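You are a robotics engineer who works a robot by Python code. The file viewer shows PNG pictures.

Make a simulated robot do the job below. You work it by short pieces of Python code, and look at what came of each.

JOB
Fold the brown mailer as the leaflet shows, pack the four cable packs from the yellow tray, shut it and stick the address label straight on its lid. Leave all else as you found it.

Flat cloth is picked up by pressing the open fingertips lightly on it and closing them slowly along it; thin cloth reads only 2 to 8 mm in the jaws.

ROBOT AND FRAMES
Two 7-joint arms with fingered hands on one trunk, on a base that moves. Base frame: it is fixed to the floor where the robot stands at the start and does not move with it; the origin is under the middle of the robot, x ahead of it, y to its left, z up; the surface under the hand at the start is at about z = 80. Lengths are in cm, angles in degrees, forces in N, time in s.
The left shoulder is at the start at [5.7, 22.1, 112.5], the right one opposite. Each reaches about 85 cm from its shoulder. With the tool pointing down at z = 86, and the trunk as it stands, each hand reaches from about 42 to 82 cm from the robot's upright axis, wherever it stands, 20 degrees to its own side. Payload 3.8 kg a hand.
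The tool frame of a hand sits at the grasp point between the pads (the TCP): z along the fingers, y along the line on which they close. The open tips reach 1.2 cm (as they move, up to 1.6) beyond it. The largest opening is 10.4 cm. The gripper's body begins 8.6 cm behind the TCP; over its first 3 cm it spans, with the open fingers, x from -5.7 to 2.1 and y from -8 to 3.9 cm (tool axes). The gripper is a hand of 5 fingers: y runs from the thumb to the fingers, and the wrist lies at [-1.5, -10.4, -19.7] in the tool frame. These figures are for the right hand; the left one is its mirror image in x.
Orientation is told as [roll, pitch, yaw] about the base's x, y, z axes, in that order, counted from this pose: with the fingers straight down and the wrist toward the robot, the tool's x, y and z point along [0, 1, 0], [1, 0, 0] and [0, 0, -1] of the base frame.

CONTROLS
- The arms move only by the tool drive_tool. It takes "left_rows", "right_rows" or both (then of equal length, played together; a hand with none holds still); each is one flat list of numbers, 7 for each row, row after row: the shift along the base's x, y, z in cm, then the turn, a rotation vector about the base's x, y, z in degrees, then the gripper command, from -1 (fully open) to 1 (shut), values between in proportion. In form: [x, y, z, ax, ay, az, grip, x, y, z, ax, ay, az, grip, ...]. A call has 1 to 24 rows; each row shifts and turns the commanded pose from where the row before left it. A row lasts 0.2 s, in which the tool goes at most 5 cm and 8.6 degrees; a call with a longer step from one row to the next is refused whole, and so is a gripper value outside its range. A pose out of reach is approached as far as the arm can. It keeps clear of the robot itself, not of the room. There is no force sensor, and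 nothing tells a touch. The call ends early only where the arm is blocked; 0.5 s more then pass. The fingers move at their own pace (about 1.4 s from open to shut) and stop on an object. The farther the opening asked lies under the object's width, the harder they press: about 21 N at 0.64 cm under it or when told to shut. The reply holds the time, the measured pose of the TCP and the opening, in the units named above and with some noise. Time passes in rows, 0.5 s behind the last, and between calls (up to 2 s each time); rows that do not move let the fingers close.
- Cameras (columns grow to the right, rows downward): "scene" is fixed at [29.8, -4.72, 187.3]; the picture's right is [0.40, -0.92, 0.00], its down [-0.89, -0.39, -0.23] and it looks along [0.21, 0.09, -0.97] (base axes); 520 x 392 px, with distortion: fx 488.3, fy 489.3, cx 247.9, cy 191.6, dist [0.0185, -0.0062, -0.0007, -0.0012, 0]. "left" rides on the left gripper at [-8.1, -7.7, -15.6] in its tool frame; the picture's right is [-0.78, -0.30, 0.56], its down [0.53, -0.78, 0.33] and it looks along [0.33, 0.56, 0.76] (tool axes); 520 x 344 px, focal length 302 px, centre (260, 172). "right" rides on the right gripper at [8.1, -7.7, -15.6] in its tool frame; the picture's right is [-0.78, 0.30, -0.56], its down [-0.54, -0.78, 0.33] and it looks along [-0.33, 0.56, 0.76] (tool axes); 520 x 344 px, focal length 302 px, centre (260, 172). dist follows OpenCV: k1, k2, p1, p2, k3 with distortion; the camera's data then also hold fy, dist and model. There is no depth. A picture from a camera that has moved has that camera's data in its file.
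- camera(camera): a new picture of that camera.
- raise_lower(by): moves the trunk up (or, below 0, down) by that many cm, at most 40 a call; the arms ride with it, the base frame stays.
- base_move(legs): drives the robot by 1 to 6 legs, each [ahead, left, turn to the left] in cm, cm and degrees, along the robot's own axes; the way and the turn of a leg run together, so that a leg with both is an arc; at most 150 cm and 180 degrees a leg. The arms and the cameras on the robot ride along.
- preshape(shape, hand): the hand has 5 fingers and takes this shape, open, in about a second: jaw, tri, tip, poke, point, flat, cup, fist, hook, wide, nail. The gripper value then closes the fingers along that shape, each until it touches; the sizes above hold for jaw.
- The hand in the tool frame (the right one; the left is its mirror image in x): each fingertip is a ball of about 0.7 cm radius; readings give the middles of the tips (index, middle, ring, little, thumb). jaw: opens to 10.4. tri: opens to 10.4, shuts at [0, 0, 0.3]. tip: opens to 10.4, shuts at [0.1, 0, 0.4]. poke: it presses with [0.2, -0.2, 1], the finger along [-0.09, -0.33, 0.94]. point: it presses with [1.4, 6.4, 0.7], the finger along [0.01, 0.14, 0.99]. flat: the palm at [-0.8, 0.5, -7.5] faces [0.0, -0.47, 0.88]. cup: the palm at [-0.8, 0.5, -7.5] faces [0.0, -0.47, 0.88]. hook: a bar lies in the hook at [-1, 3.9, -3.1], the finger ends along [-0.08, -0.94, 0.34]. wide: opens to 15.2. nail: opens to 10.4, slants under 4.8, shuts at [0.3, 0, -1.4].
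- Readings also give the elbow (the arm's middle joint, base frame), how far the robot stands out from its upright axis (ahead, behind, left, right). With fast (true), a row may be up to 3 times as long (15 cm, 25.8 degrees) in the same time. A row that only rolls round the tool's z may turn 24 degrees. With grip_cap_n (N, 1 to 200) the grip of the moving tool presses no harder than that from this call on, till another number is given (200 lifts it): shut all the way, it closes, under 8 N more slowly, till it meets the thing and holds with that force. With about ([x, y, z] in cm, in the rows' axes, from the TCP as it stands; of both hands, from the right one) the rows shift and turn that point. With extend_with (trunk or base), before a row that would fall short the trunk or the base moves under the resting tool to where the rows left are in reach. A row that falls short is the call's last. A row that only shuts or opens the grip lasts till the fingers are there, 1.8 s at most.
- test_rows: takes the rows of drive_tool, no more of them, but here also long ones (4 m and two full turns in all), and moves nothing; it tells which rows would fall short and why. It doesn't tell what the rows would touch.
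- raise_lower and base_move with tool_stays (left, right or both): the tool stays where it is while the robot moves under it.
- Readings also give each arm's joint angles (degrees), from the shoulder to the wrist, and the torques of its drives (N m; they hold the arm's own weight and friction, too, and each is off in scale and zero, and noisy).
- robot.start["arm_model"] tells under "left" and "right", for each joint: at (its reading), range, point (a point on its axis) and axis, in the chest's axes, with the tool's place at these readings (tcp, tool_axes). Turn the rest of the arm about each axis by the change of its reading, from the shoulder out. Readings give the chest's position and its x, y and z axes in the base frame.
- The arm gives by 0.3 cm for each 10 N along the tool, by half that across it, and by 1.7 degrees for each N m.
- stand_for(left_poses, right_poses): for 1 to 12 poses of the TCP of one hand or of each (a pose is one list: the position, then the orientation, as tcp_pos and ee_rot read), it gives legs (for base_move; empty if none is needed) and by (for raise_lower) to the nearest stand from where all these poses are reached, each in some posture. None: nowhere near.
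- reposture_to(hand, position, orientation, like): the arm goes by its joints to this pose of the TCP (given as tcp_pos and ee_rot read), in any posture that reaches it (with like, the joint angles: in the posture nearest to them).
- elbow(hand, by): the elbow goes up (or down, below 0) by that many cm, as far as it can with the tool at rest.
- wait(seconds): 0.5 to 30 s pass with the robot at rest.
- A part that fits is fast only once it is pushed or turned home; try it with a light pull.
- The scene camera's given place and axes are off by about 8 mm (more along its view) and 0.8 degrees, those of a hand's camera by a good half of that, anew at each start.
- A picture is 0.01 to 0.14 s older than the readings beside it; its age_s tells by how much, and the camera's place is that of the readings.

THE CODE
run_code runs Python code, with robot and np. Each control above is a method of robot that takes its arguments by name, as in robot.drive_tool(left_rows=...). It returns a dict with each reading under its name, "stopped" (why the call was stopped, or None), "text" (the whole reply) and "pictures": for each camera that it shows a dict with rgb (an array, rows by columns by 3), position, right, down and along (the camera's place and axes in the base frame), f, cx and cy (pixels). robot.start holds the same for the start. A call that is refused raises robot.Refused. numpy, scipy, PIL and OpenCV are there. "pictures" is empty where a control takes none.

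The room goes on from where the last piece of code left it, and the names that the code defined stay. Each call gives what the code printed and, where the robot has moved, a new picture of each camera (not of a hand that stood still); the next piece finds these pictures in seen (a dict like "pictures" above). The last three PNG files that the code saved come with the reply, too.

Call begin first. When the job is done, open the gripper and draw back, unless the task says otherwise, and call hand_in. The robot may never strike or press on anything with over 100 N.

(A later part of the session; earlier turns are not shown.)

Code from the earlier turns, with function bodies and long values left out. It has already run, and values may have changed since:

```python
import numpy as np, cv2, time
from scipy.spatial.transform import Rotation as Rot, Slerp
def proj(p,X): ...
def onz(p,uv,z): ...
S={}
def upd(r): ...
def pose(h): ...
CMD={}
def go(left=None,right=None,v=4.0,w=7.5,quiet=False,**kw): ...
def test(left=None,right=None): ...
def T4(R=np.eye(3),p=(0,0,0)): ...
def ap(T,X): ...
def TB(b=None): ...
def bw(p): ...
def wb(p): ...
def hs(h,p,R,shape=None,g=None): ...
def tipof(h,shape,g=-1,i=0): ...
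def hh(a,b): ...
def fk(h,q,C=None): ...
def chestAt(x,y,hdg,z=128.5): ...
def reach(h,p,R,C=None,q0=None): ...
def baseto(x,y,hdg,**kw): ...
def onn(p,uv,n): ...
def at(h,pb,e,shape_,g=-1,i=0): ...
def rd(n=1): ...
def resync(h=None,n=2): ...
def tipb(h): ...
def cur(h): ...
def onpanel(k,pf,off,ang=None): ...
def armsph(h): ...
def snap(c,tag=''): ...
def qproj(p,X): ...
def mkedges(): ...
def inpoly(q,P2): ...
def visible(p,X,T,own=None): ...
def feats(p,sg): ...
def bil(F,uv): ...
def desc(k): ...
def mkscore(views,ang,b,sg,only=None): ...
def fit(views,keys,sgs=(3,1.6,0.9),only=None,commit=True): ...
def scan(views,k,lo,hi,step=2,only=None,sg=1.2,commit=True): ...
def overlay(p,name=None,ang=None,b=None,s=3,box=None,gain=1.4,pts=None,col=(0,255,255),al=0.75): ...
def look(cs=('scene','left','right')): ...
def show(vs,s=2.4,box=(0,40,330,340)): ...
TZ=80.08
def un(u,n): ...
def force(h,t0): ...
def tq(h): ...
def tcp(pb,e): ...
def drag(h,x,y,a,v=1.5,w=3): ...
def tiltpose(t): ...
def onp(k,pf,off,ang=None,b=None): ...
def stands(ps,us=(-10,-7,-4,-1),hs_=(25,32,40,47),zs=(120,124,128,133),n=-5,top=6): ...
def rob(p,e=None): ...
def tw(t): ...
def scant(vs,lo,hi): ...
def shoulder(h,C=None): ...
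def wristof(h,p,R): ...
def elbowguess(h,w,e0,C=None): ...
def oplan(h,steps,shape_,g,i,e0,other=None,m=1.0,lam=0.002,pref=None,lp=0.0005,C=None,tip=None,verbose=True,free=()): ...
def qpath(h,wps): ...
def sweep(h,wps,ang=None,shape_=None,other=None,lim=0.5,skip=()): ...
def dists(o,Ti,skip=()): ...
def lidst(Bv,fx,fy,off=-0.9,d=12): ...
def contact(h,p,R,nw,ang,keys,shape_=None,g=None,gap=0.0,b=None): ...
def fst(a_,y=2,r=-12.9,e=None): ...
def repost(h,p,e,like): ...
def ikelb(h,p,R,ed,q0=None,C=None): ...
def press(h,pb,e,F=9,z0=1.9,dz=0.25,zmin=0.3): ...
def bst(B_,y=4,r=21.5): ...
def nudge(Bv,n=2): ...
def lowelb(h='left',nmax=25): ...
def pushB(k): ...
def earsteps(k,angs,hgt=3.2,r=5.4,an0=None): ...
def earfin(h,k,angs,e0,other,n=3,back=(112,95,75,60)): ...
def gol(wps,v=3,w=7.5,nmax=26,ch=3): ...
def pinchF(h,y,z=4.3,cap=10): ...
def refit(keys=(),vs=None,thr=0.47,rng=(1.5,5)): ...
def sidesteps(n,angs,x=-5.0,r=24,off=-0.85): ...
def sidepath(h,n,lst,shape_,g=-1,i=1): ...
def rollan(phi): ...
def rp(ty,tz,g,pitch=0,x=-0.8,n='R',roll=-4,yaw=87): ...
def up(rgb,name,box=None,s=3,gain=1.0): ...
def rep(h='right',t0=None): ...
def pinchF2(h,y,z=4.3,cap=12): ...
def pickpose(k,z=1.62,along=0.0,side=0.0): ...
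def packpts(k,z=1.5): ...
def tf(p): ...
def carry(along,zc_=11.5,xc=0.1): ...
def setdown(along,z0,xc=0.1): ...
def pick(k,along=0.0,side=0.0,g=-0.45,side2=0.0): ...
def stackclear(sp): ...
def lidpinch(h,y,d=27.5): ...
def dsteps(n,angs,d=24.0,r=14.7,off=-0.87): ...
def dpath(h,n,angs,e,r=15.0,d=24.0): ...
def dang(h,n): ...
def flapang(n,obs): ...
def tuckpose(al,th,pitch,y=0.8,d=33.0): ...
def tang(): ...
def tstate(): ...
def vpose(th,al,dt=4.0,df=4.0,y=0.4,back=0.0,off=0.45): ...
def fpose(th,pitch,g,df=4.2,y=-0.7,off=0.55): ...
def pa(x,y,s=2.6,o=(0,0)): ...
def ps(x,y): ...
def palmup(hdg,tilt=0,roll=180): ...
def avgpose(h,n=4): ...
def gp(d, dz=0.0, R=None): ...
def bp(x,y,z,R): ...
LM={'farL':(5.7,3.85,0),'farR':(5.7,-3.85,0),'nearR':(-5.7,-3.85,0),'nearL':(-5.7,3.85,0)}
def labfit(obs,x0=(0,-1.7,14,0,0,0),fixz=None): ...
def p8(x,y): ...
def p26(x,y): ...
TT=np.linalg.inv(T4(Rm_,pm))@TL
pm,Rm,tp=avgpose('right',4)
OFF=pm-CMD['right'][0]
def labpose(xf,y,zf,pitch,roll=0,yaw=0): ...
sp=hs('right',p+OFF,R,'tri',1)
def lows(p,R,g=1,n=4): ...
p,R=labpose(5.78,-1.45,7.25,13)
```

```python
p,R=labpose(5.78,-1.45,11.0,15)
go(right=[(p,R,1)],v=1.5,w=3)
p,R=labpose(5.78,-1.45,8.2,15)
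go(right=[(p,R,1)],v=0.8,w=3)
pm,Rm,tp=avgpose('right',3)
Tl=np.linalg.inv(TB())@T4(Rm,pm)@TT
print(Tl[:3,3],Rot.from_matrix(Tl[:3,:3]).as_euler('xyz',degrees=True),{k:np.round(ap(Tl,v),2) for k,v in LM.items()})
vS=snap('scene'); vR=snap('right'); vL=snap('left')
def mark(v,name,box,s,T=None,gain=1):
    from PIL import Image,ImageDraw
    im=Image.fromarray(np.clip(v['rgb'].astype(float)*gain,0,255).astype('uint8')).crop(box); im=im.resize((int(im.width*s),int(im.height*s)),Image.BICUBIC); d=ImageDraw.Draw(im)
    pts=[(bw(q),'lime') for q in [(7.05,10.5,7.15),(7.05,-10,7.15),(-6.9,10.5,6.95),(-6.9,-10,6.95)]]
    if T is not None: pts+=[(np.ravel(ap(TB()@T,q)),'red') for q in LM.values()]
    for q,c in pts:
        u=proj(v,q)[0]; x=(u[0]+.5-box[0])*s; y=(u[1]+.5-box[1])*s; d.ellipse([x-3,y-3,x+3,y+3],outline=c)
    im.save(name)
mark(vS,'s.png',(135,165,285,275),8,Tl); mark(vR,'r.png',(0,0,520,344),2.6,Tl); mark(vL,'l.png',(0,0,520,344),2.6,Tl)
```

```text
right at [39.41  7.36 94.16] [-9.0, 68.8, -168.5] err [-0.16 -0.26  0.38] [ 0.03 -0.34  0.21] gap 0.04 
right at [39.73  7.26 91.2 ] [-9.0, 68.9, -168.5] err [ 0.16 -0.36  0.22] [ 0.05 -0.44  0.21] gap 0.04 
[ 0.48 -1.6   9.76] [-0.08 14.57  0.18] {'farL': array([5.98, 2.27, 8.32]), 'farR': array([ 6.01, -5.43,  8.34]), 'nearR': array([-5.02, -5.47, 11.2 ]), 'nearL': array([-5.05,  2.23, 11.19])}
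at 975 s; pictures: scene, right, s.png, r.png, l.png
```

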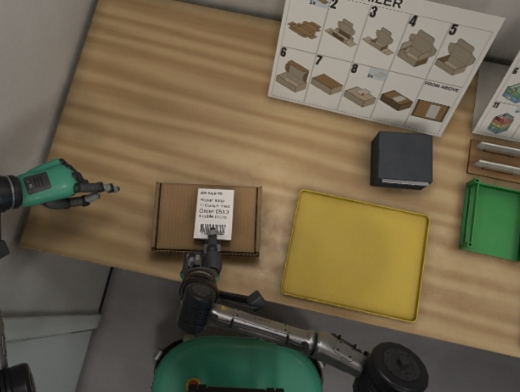

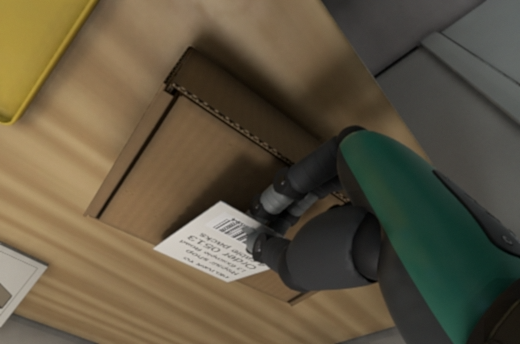

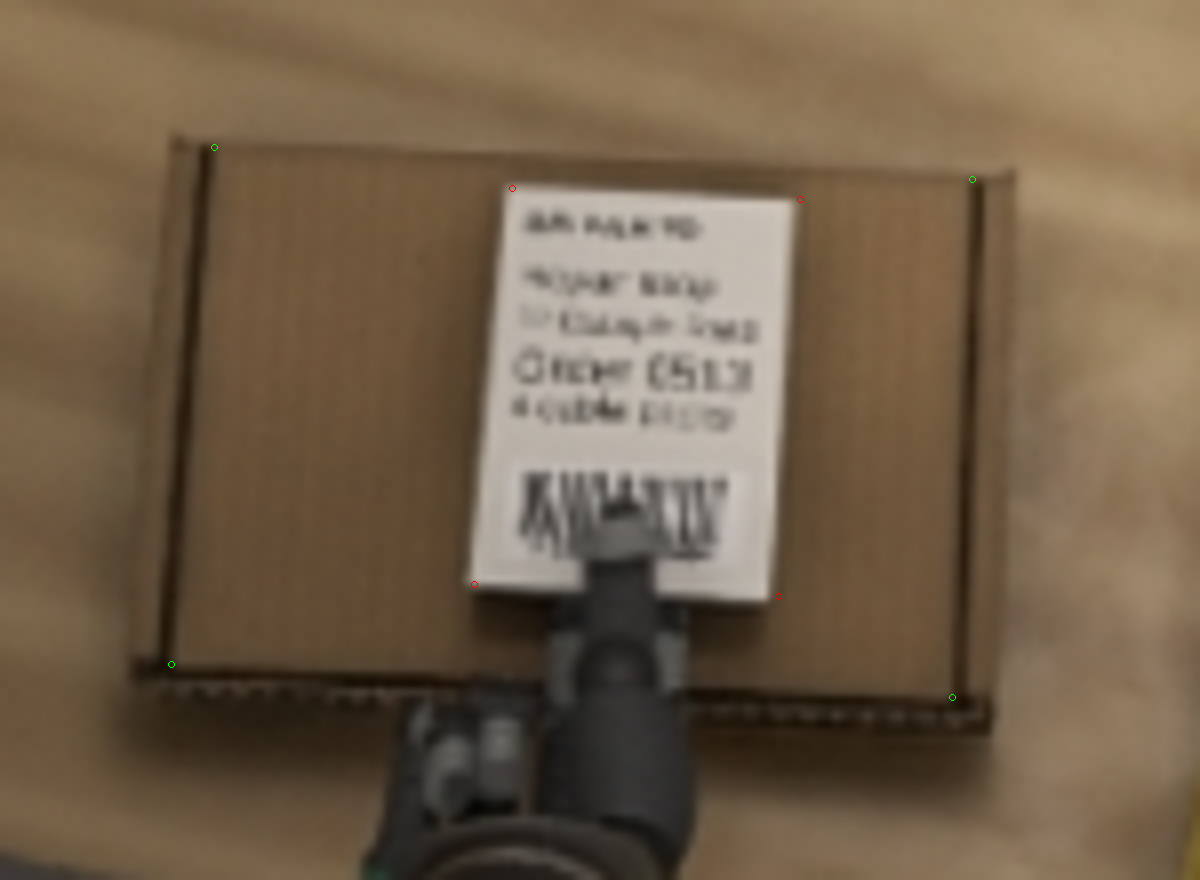

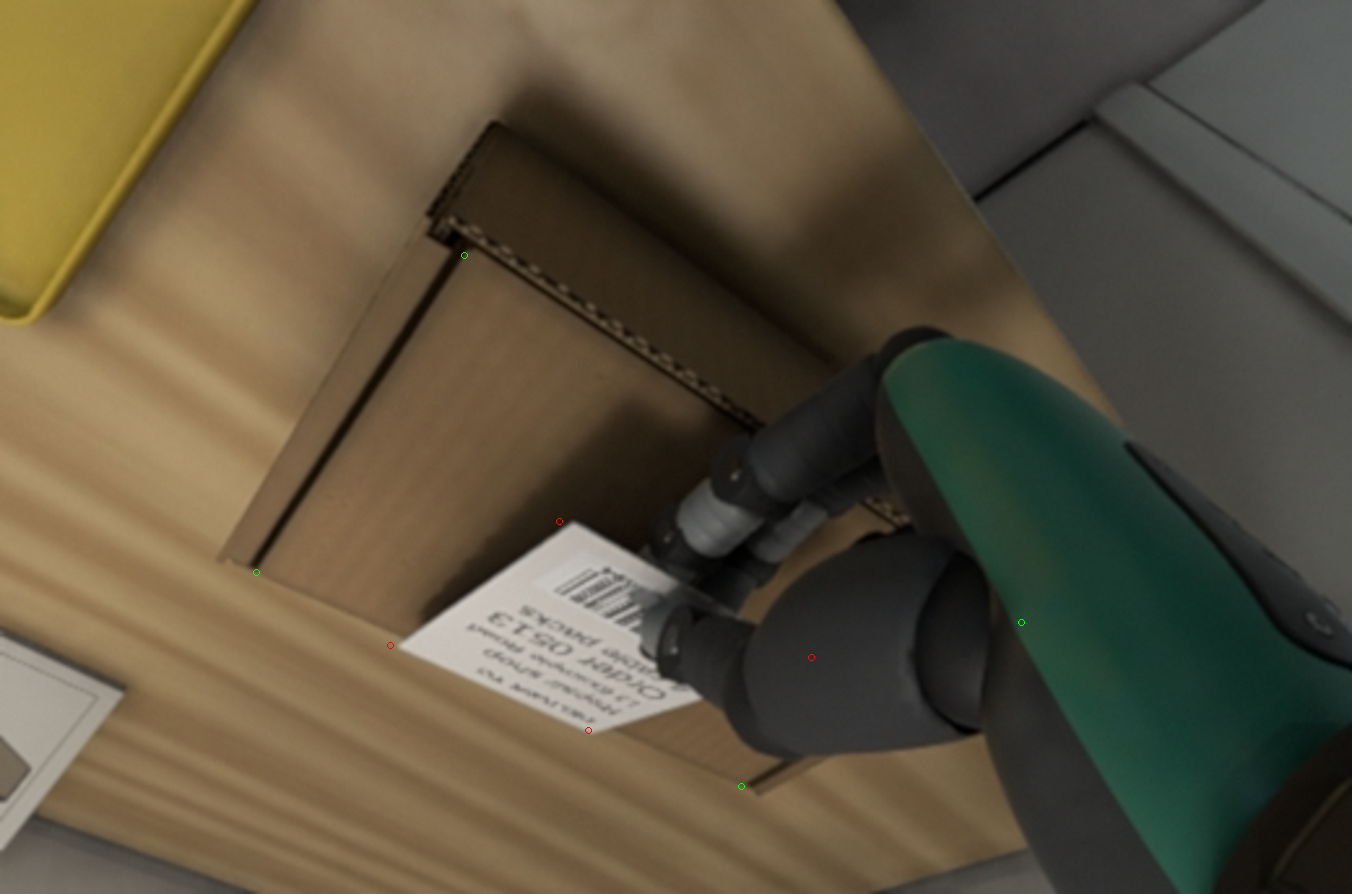

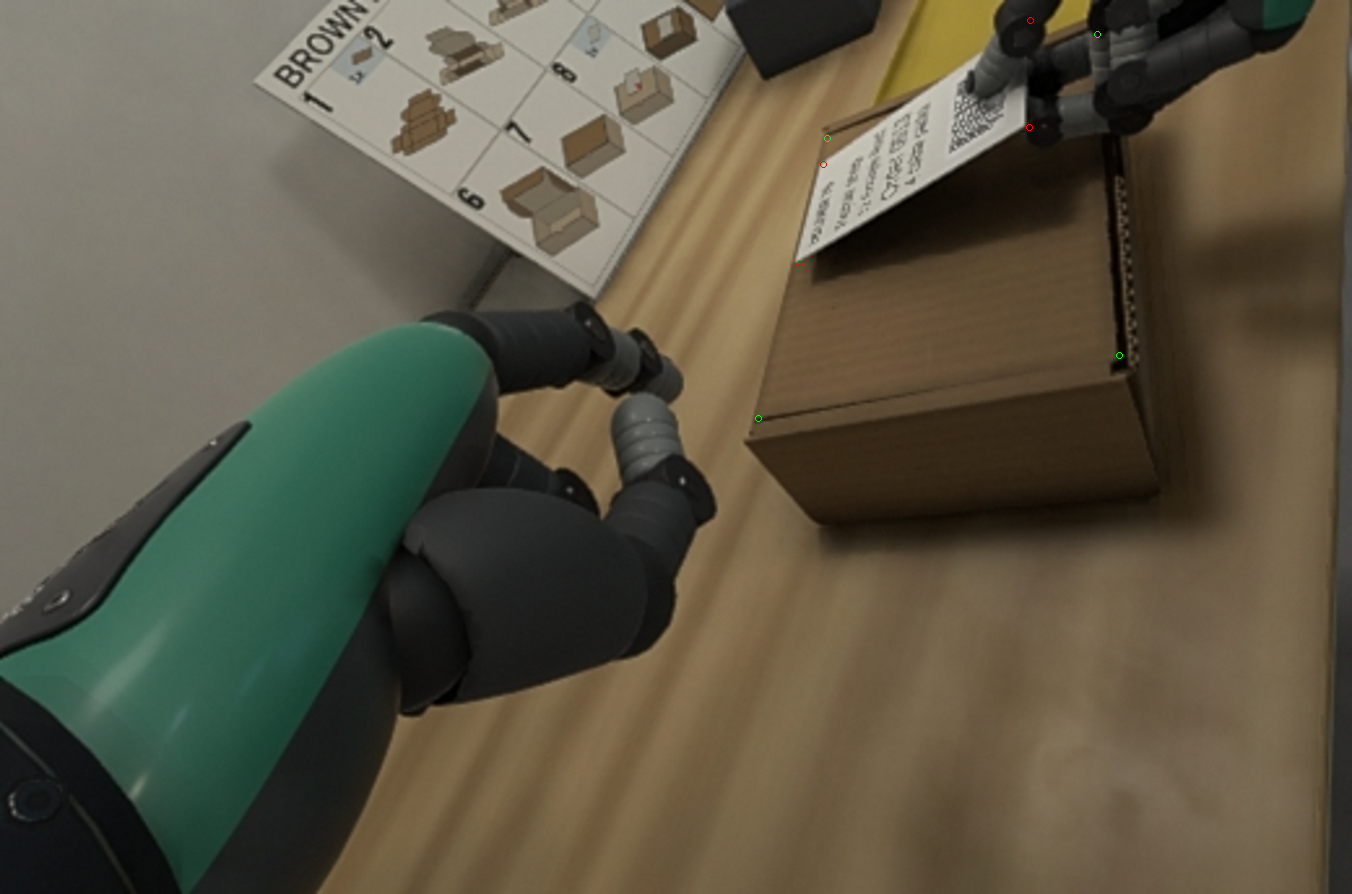

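```python
obs=[(vS,'farL',p8(506,184),2),(vS,'farR',p8(797,199),2),(vS,'nearR',p8(770,601),2),(vS,'nearL',p8(469,584),2),
     (vR,'farR',p26(398,647),.6),(vR,'nearR',p26(573,521),.6),(vR,'farL',p26(591,735),.6),
     (vL,'farL',p26(795,262),.7),(vL,'nearL',p26(1025,125),.7),(vL,'farR',p26(820,162),.5)]
TL2,x2=labfit(obs,x0=(0.5,-1.6,9.8,0,15,0))
Tb=np.linalg.inv(TB())@TL2
print({k:np.round(ap(Tb,v),2) for k,v in LM.items()})
# lid edges from scene
for nm,uv,z in [('bL',(214,146),7.15),('bR',(971,178),7.15),('fL',(174,668),6.95),('fR',(952,697),6.95)]:
    print(nm,wb(np.ravel(onz(vS,p8(*uv),TZ+z))))
# left hand plan
for e in [(-5,-15,-62),(0,-25,-60),(0,-30,-70)]:
    w=at('left',(4.7,-1.45,8.1),e,'point')
    spL,nL=hs('left',w[0],w[1],'point',-1)
    p,R=labpose(5.6,-1.35,7.1,15); spR=hs('right',p+OFF,R,'tri',1)
    print(e,hh((spL,nL),spR), sorted([(round(wb(s[:3])[2]-s[3],2),k) for s,k in zip(spL,nL) if not k.startswith('index')])[:2])
    test(left=[at('left',(4.7,-1.45,12),e,'point')+(-1,),w+(-1,)])
```

```text
label in box frame: centre [ 0.44 -1.43  9.86] roll,pitch,yaw [ 1.54 14.12 -0.17] res 0.93
{'farL': array([6.  , 2.4 , 8.57]), 'farR': array([ 5.93, -5.3 ,  8.37]), 'nearR': array([-5.13, -5.27, 11.15]), 'nearL': array([-5.05,  2.43, 11.35])}
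bL [ 7.08 10.51  7.15]
bR [ 7.07 -9.97  7.15]
fL [-6.99 10.42  6.95]
fR [ -6.9  -10.01   6.95]
(-5, -15, -62) ('thumb2', 'middle3', 5.66) [(np.float64(8.59), 'thumb2'), (np.float64(8.64), 'thumb3')]
every row is in reach
left fingertips at the last pose, as now bent (base frame): [[47.8, 10.4, 88.2], [43.6, 17.9, 91.7], [44.3, 19.3, 91.9], [45.1, 20.3, 92.3], [44.9, 12.7, 90.0]]
(0, -25, -60) ('thumb2', 'middle3', 5.28) [(np.float64(7.61), 'thumb2'), (np.float64(7.66), 'thumb3')]
every row is in reach
left fingertips at the last pose, as now bent (base frame): [[47.8, 10.4, 88.2], [42.6, 17.8, 90.4], [43.1, 19.2, 90.7], [43.7, 20.3, 91.2], [44.5, 12.6, 89.3]]
(0, -30, -70) ('thumb3', 'middle3', 6.13) [(np.float64(7.12), 'thumb2'), (np.float64(7.17), 'thumb3')]
every row is in reach
left fingertips at the last pose, as now bent (base frame): [[47.8, 10.4, 88.2], [43.8, 18.7, 89.6], [44.6, 20.0, 89.9], [45.4, 21.0, 90.4], [44.8, 13.2, 88.9]]
at 975 s; pictures: scene
```

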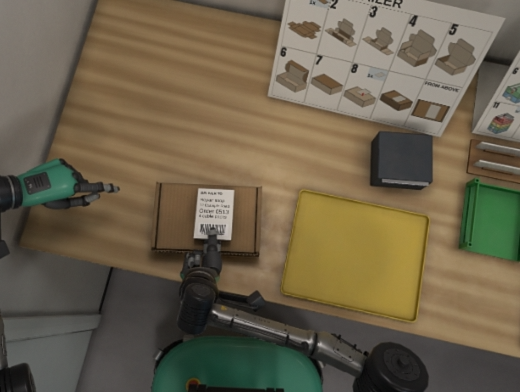

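```python
def rrel(d,g=1,v=0.4,**k):
    p,R=CMD['right'][0],CMD['right'][1]
    go(right=[(p+TB()[:3,:3]@np.array(d,float),R,g)],v=v,**k)
rrel((-0.2,0,-0.6))
EL=(-5,-15,-62)
gol([at('left',(4.7,5,14),EL,'point')+(-1,),at('left',(4.7,-1.45,10.6),EL,'point')+(-1,)],v=2)
pm,Rm,tp=avgpose('right',2); TT2=np.linalg.inv(T4(Rm,pm))
print('tip',tipb('left')[0])
vS=snap('scene'); vR=snap('right'); vL=snap('left')
Tl=np.linalg.inv(TB())@T4(Rm,pm)@TT; print({k:np.round(ap(Tl,v),2) for k,v in LM.items()})
mark(vS,'s.png',(135,165,285,275),8,Tl); mark(vR,'r.png',(0,0,520,344),2.6,Tl); mark(vL,'l.png',(0,0,520,344),2.6,Tl)
```

```text
right at [39.45  7.31 90.57] [-9.1, 68.9, -168.6] err [ 0.06 -0.24  0.19] [ 0.08 -0.43  0.21] gap 0.04 
left at [2.95 4.49 8.84] err [-0.08 -0.07  0.  ] elbn 16.5 max 22.0
tip [ 4.6  -1.46 10.54]
{'farL': array([5.76, 2.38, 7.69]), 'farR': array([ 5.78, -5.32,  7.7 ]), 'nearR': array([-5.25, -5.35, 10.57]), 'nearL': array([-5.28,  2.35, 10.56])}
at 981 s; pictures: scene, right, left, s.png, r.png, l.png
```

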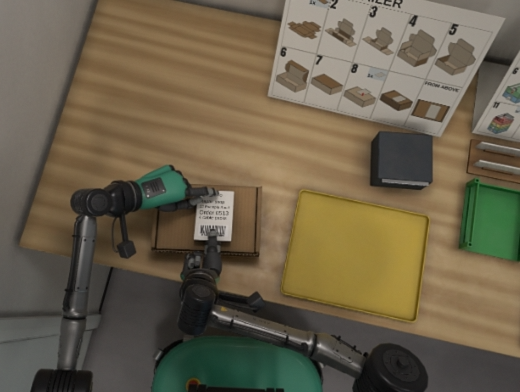

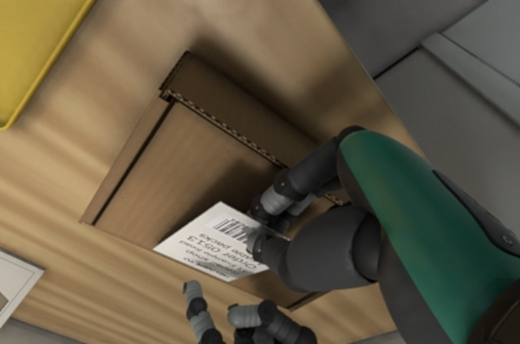

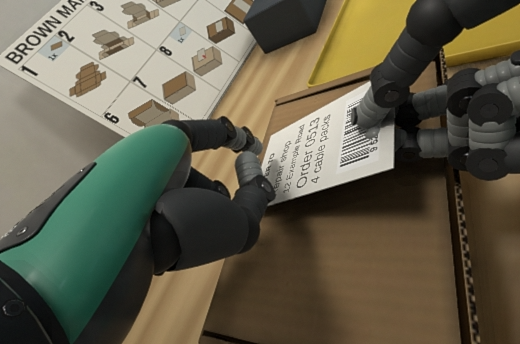

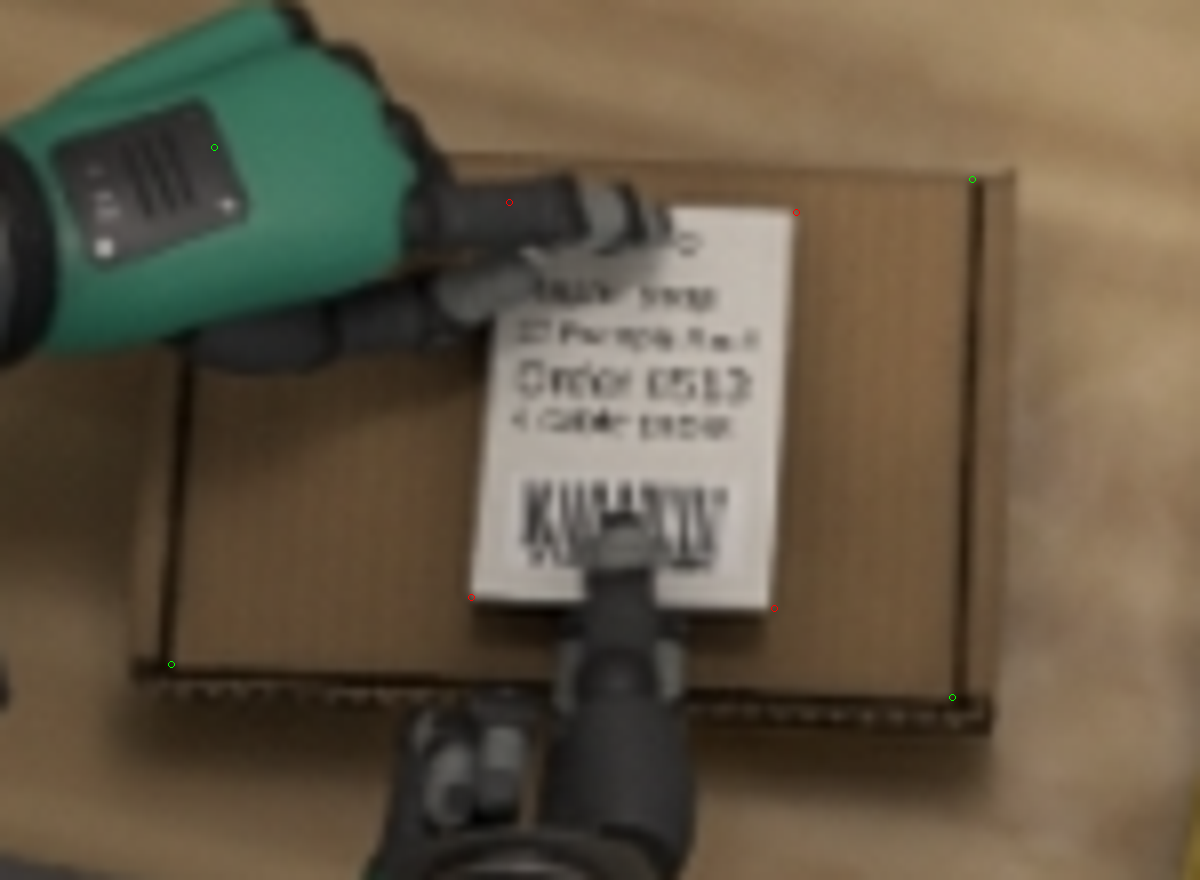

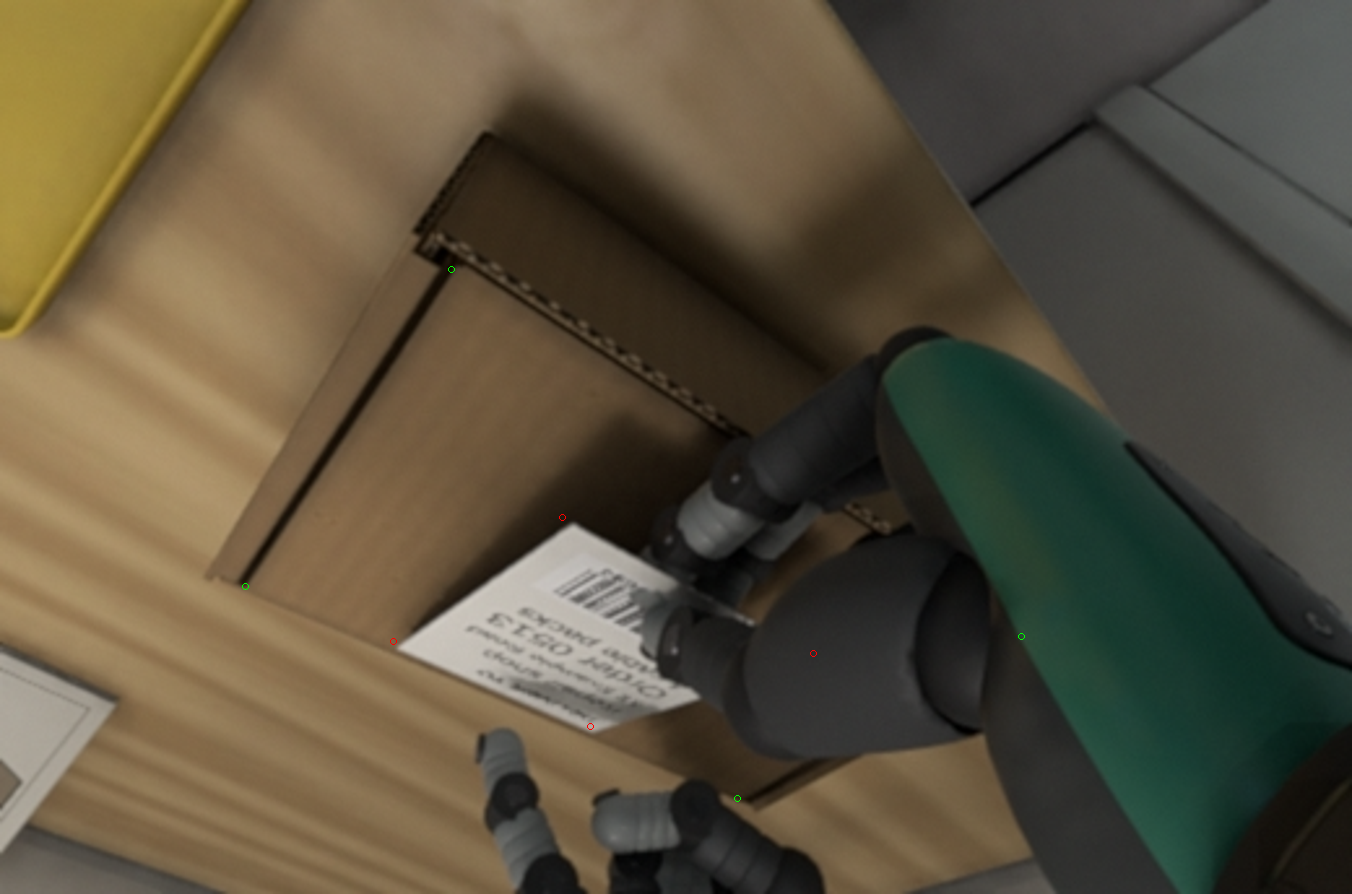

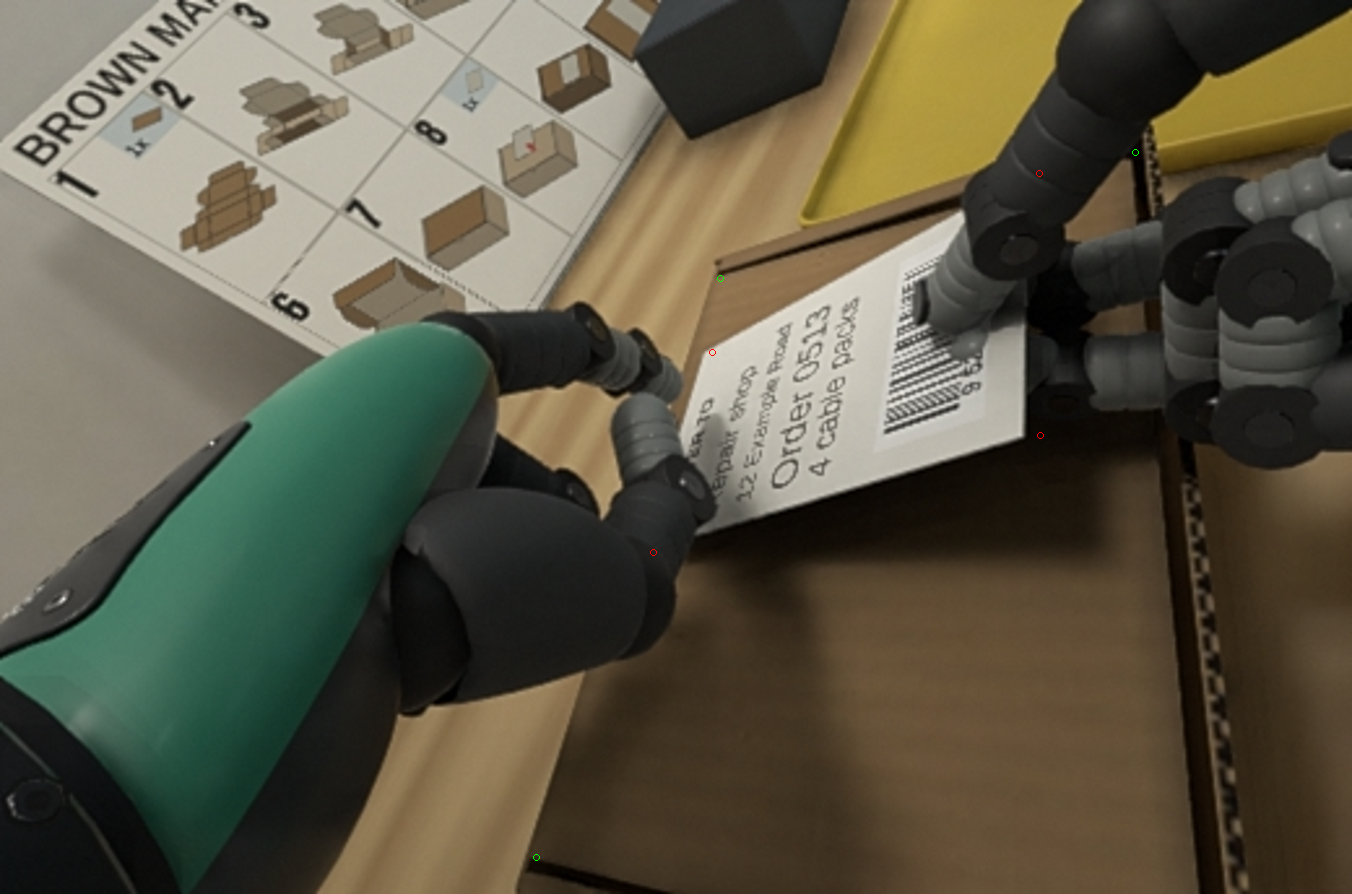

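```python
rrel((0,0,-0.55))
gol([at('left',(4.75,-1.45,8.9),EL,'point')+(-1,)],v=1)
robot.wait(seconds=0.5)
def tqa(h,n=3):
    a=[]
    for i in range(n): upd(robot.wait(seconds=0.5)); a.append(S[h+'_joint torques'])
    return np.mean(a,0)
t0L=tqa('left'); t0R=np.array(S['right_joint torques'])
for z in (8.6,8.35,8.15,7.95):
    go(left=[at('left',(4.75,-1.45,z),EL,'point')+(-1,)],v=0.3,quiet=True)
    upd(robot.wait(seconds=0.5))
    F=TB()[:3,:3].T@force('left',t0L)
    print(z,tipb('left')[0],S['left_fingertips'][0],np.round(F,1))
    if abs(F[2])>3.0: break
vS=snap('scene'); vR=snap('right'); vL=snap('left')
pm,Rm=pose('right');Tl=np.linalg.inv(TB())@T4(Rm,pm)@TT; print({k:np.round(ap(Tl,v),2) for k,v in LM.items()})
mark(vS,'s.png',(135,165,285,275),8,Tl); mark(vR,'r.png',(100,150,360,344),5,Tl); mark(vL,'l.png',(180,40,520,280),4,Tl)
```

```text
right at [39.52  7.3  89.98] [-9.1, 68.9, -168.6] err [ 0.13 -0.25  0.15] [ 0.08 -0.43  0.21] gap 0.04 
left at [3.   4.57 7.  ] err [-0.11  0.   -0.14] elbn 16.5 max 16.5
8.6 [ 4.78 -1.41  8.5 ] [-1.34, 6.26, 0.02] [ 0.1  0.  -0. ]
8.35 [ 4.62 -1.36  8.27] [-1.34, 6.26, 0.02] [0.  0.2 0.1]
8.15 [ 4.75 -1.69  8.16] [-1.38, 6.54, 0.03] [-0.4  0.8  1.7]
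7.95 [ 4.58 -1.61  8.24] [-1.45, 6.34, -0.16] [ 1.9 -1.5  2.4]
{'farL': array([5.76, 2.34, 7.14]), 'farR': array([ 5.79, -5.36,  7.15]), 'nearR': array([-5.25, -5.4 , 10.02]), 'nearL': array([-5.27,  2.3 , 10.01])}
at 990 s; pictures: scene, right, left, s.png, r.png, l.png
```

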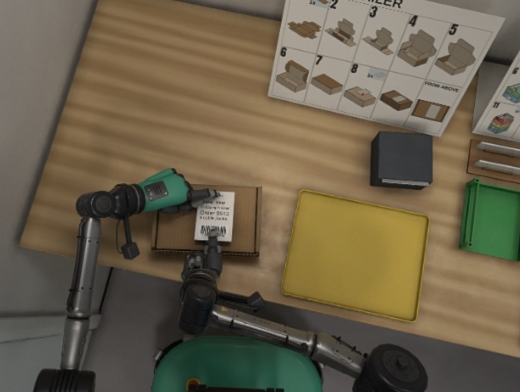

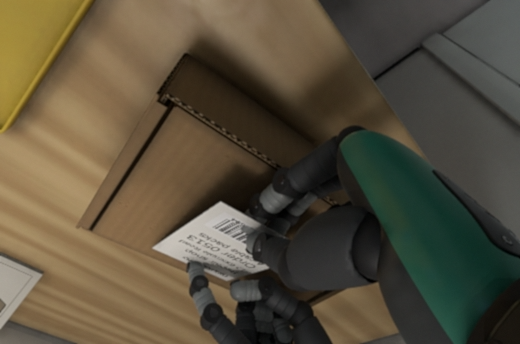

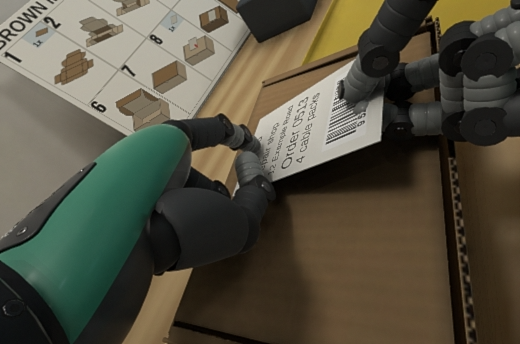

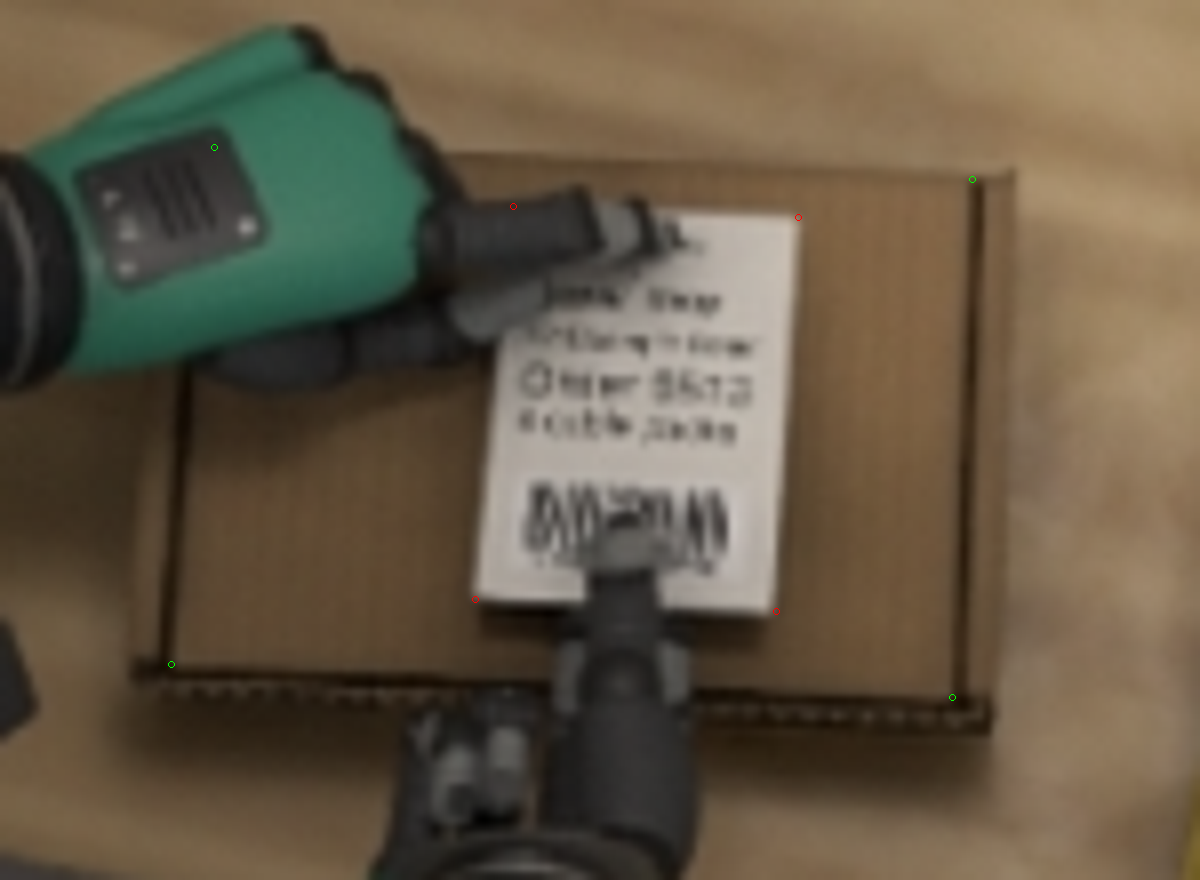

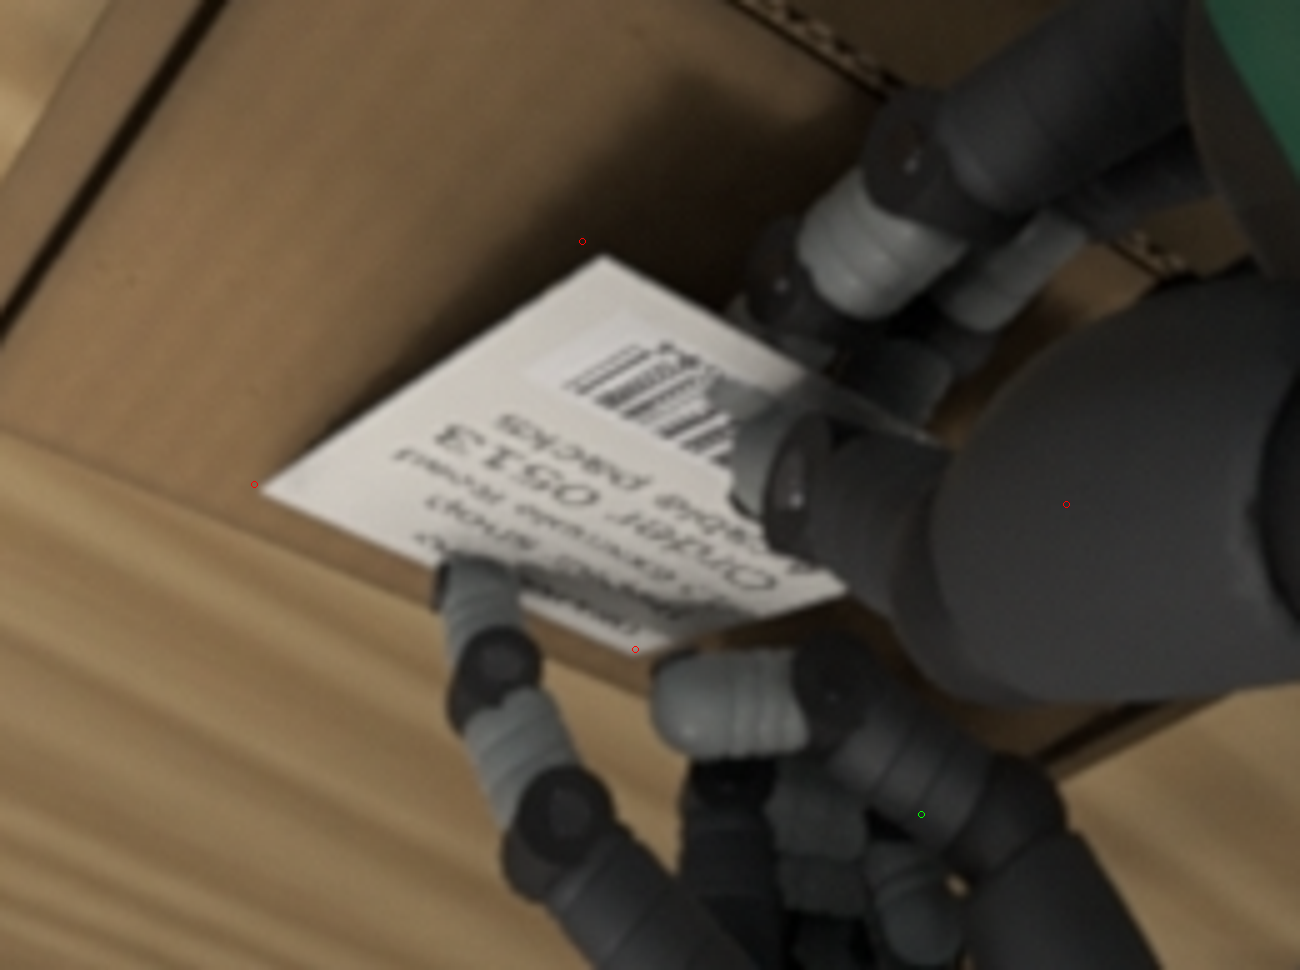

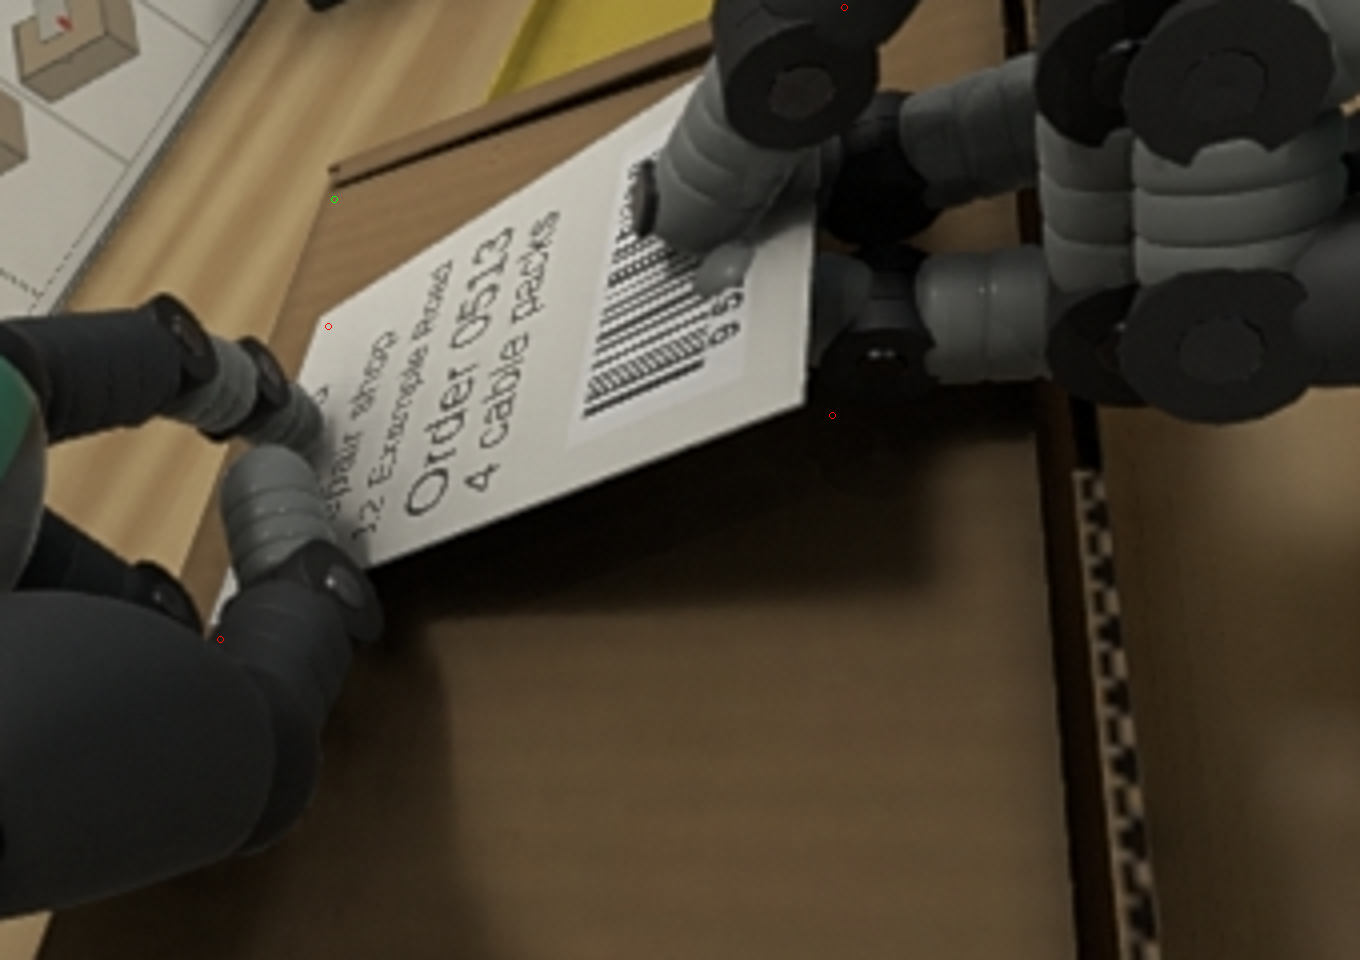

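```python
go(left=[at('left',(4.75,-1.45,7.8),EL,'point')+(-1,)],v=0.3,quiet=True)
rrel((0,0,0.1),g=0.88,v=0.1)
upd(robot.wait(seconds=0.6))
print(tipb('left')[0],np.round(TB()[:3,:3].T@force('left',t0L),1)); print(tipb('right'))
vS=snap('scene'); vR=snap('right'); vL=snap('left')
mark(vS,'s.png',(135,165,285,275),8,Tl); mark(vR,'r.png',(100,150,360,344),5,Tl); mark(vL,'l.png',(180,40,520,280),4,Tl)
```

```text
right at [39.48  7.31 90.12] [-9.1, 68.8, -168.6] err [ 0.09 -0.24  0.19] [ 0.06 -0.33  0.21] gap 0.18 
[ 4.87 -1.6   8.09] [ 1.6 -1.3  6.4]
[[ -4.2   -2.24   9.11]
 [ -4.34  -0.35   9.19]
 [-10.25   1.1   12.97]
 [-10.59   2.26  13.34]
 [ -3.66  -1.46  10.86]]
at 992 s; pictures: scene, right, left, s.png, r.png, l.png
```

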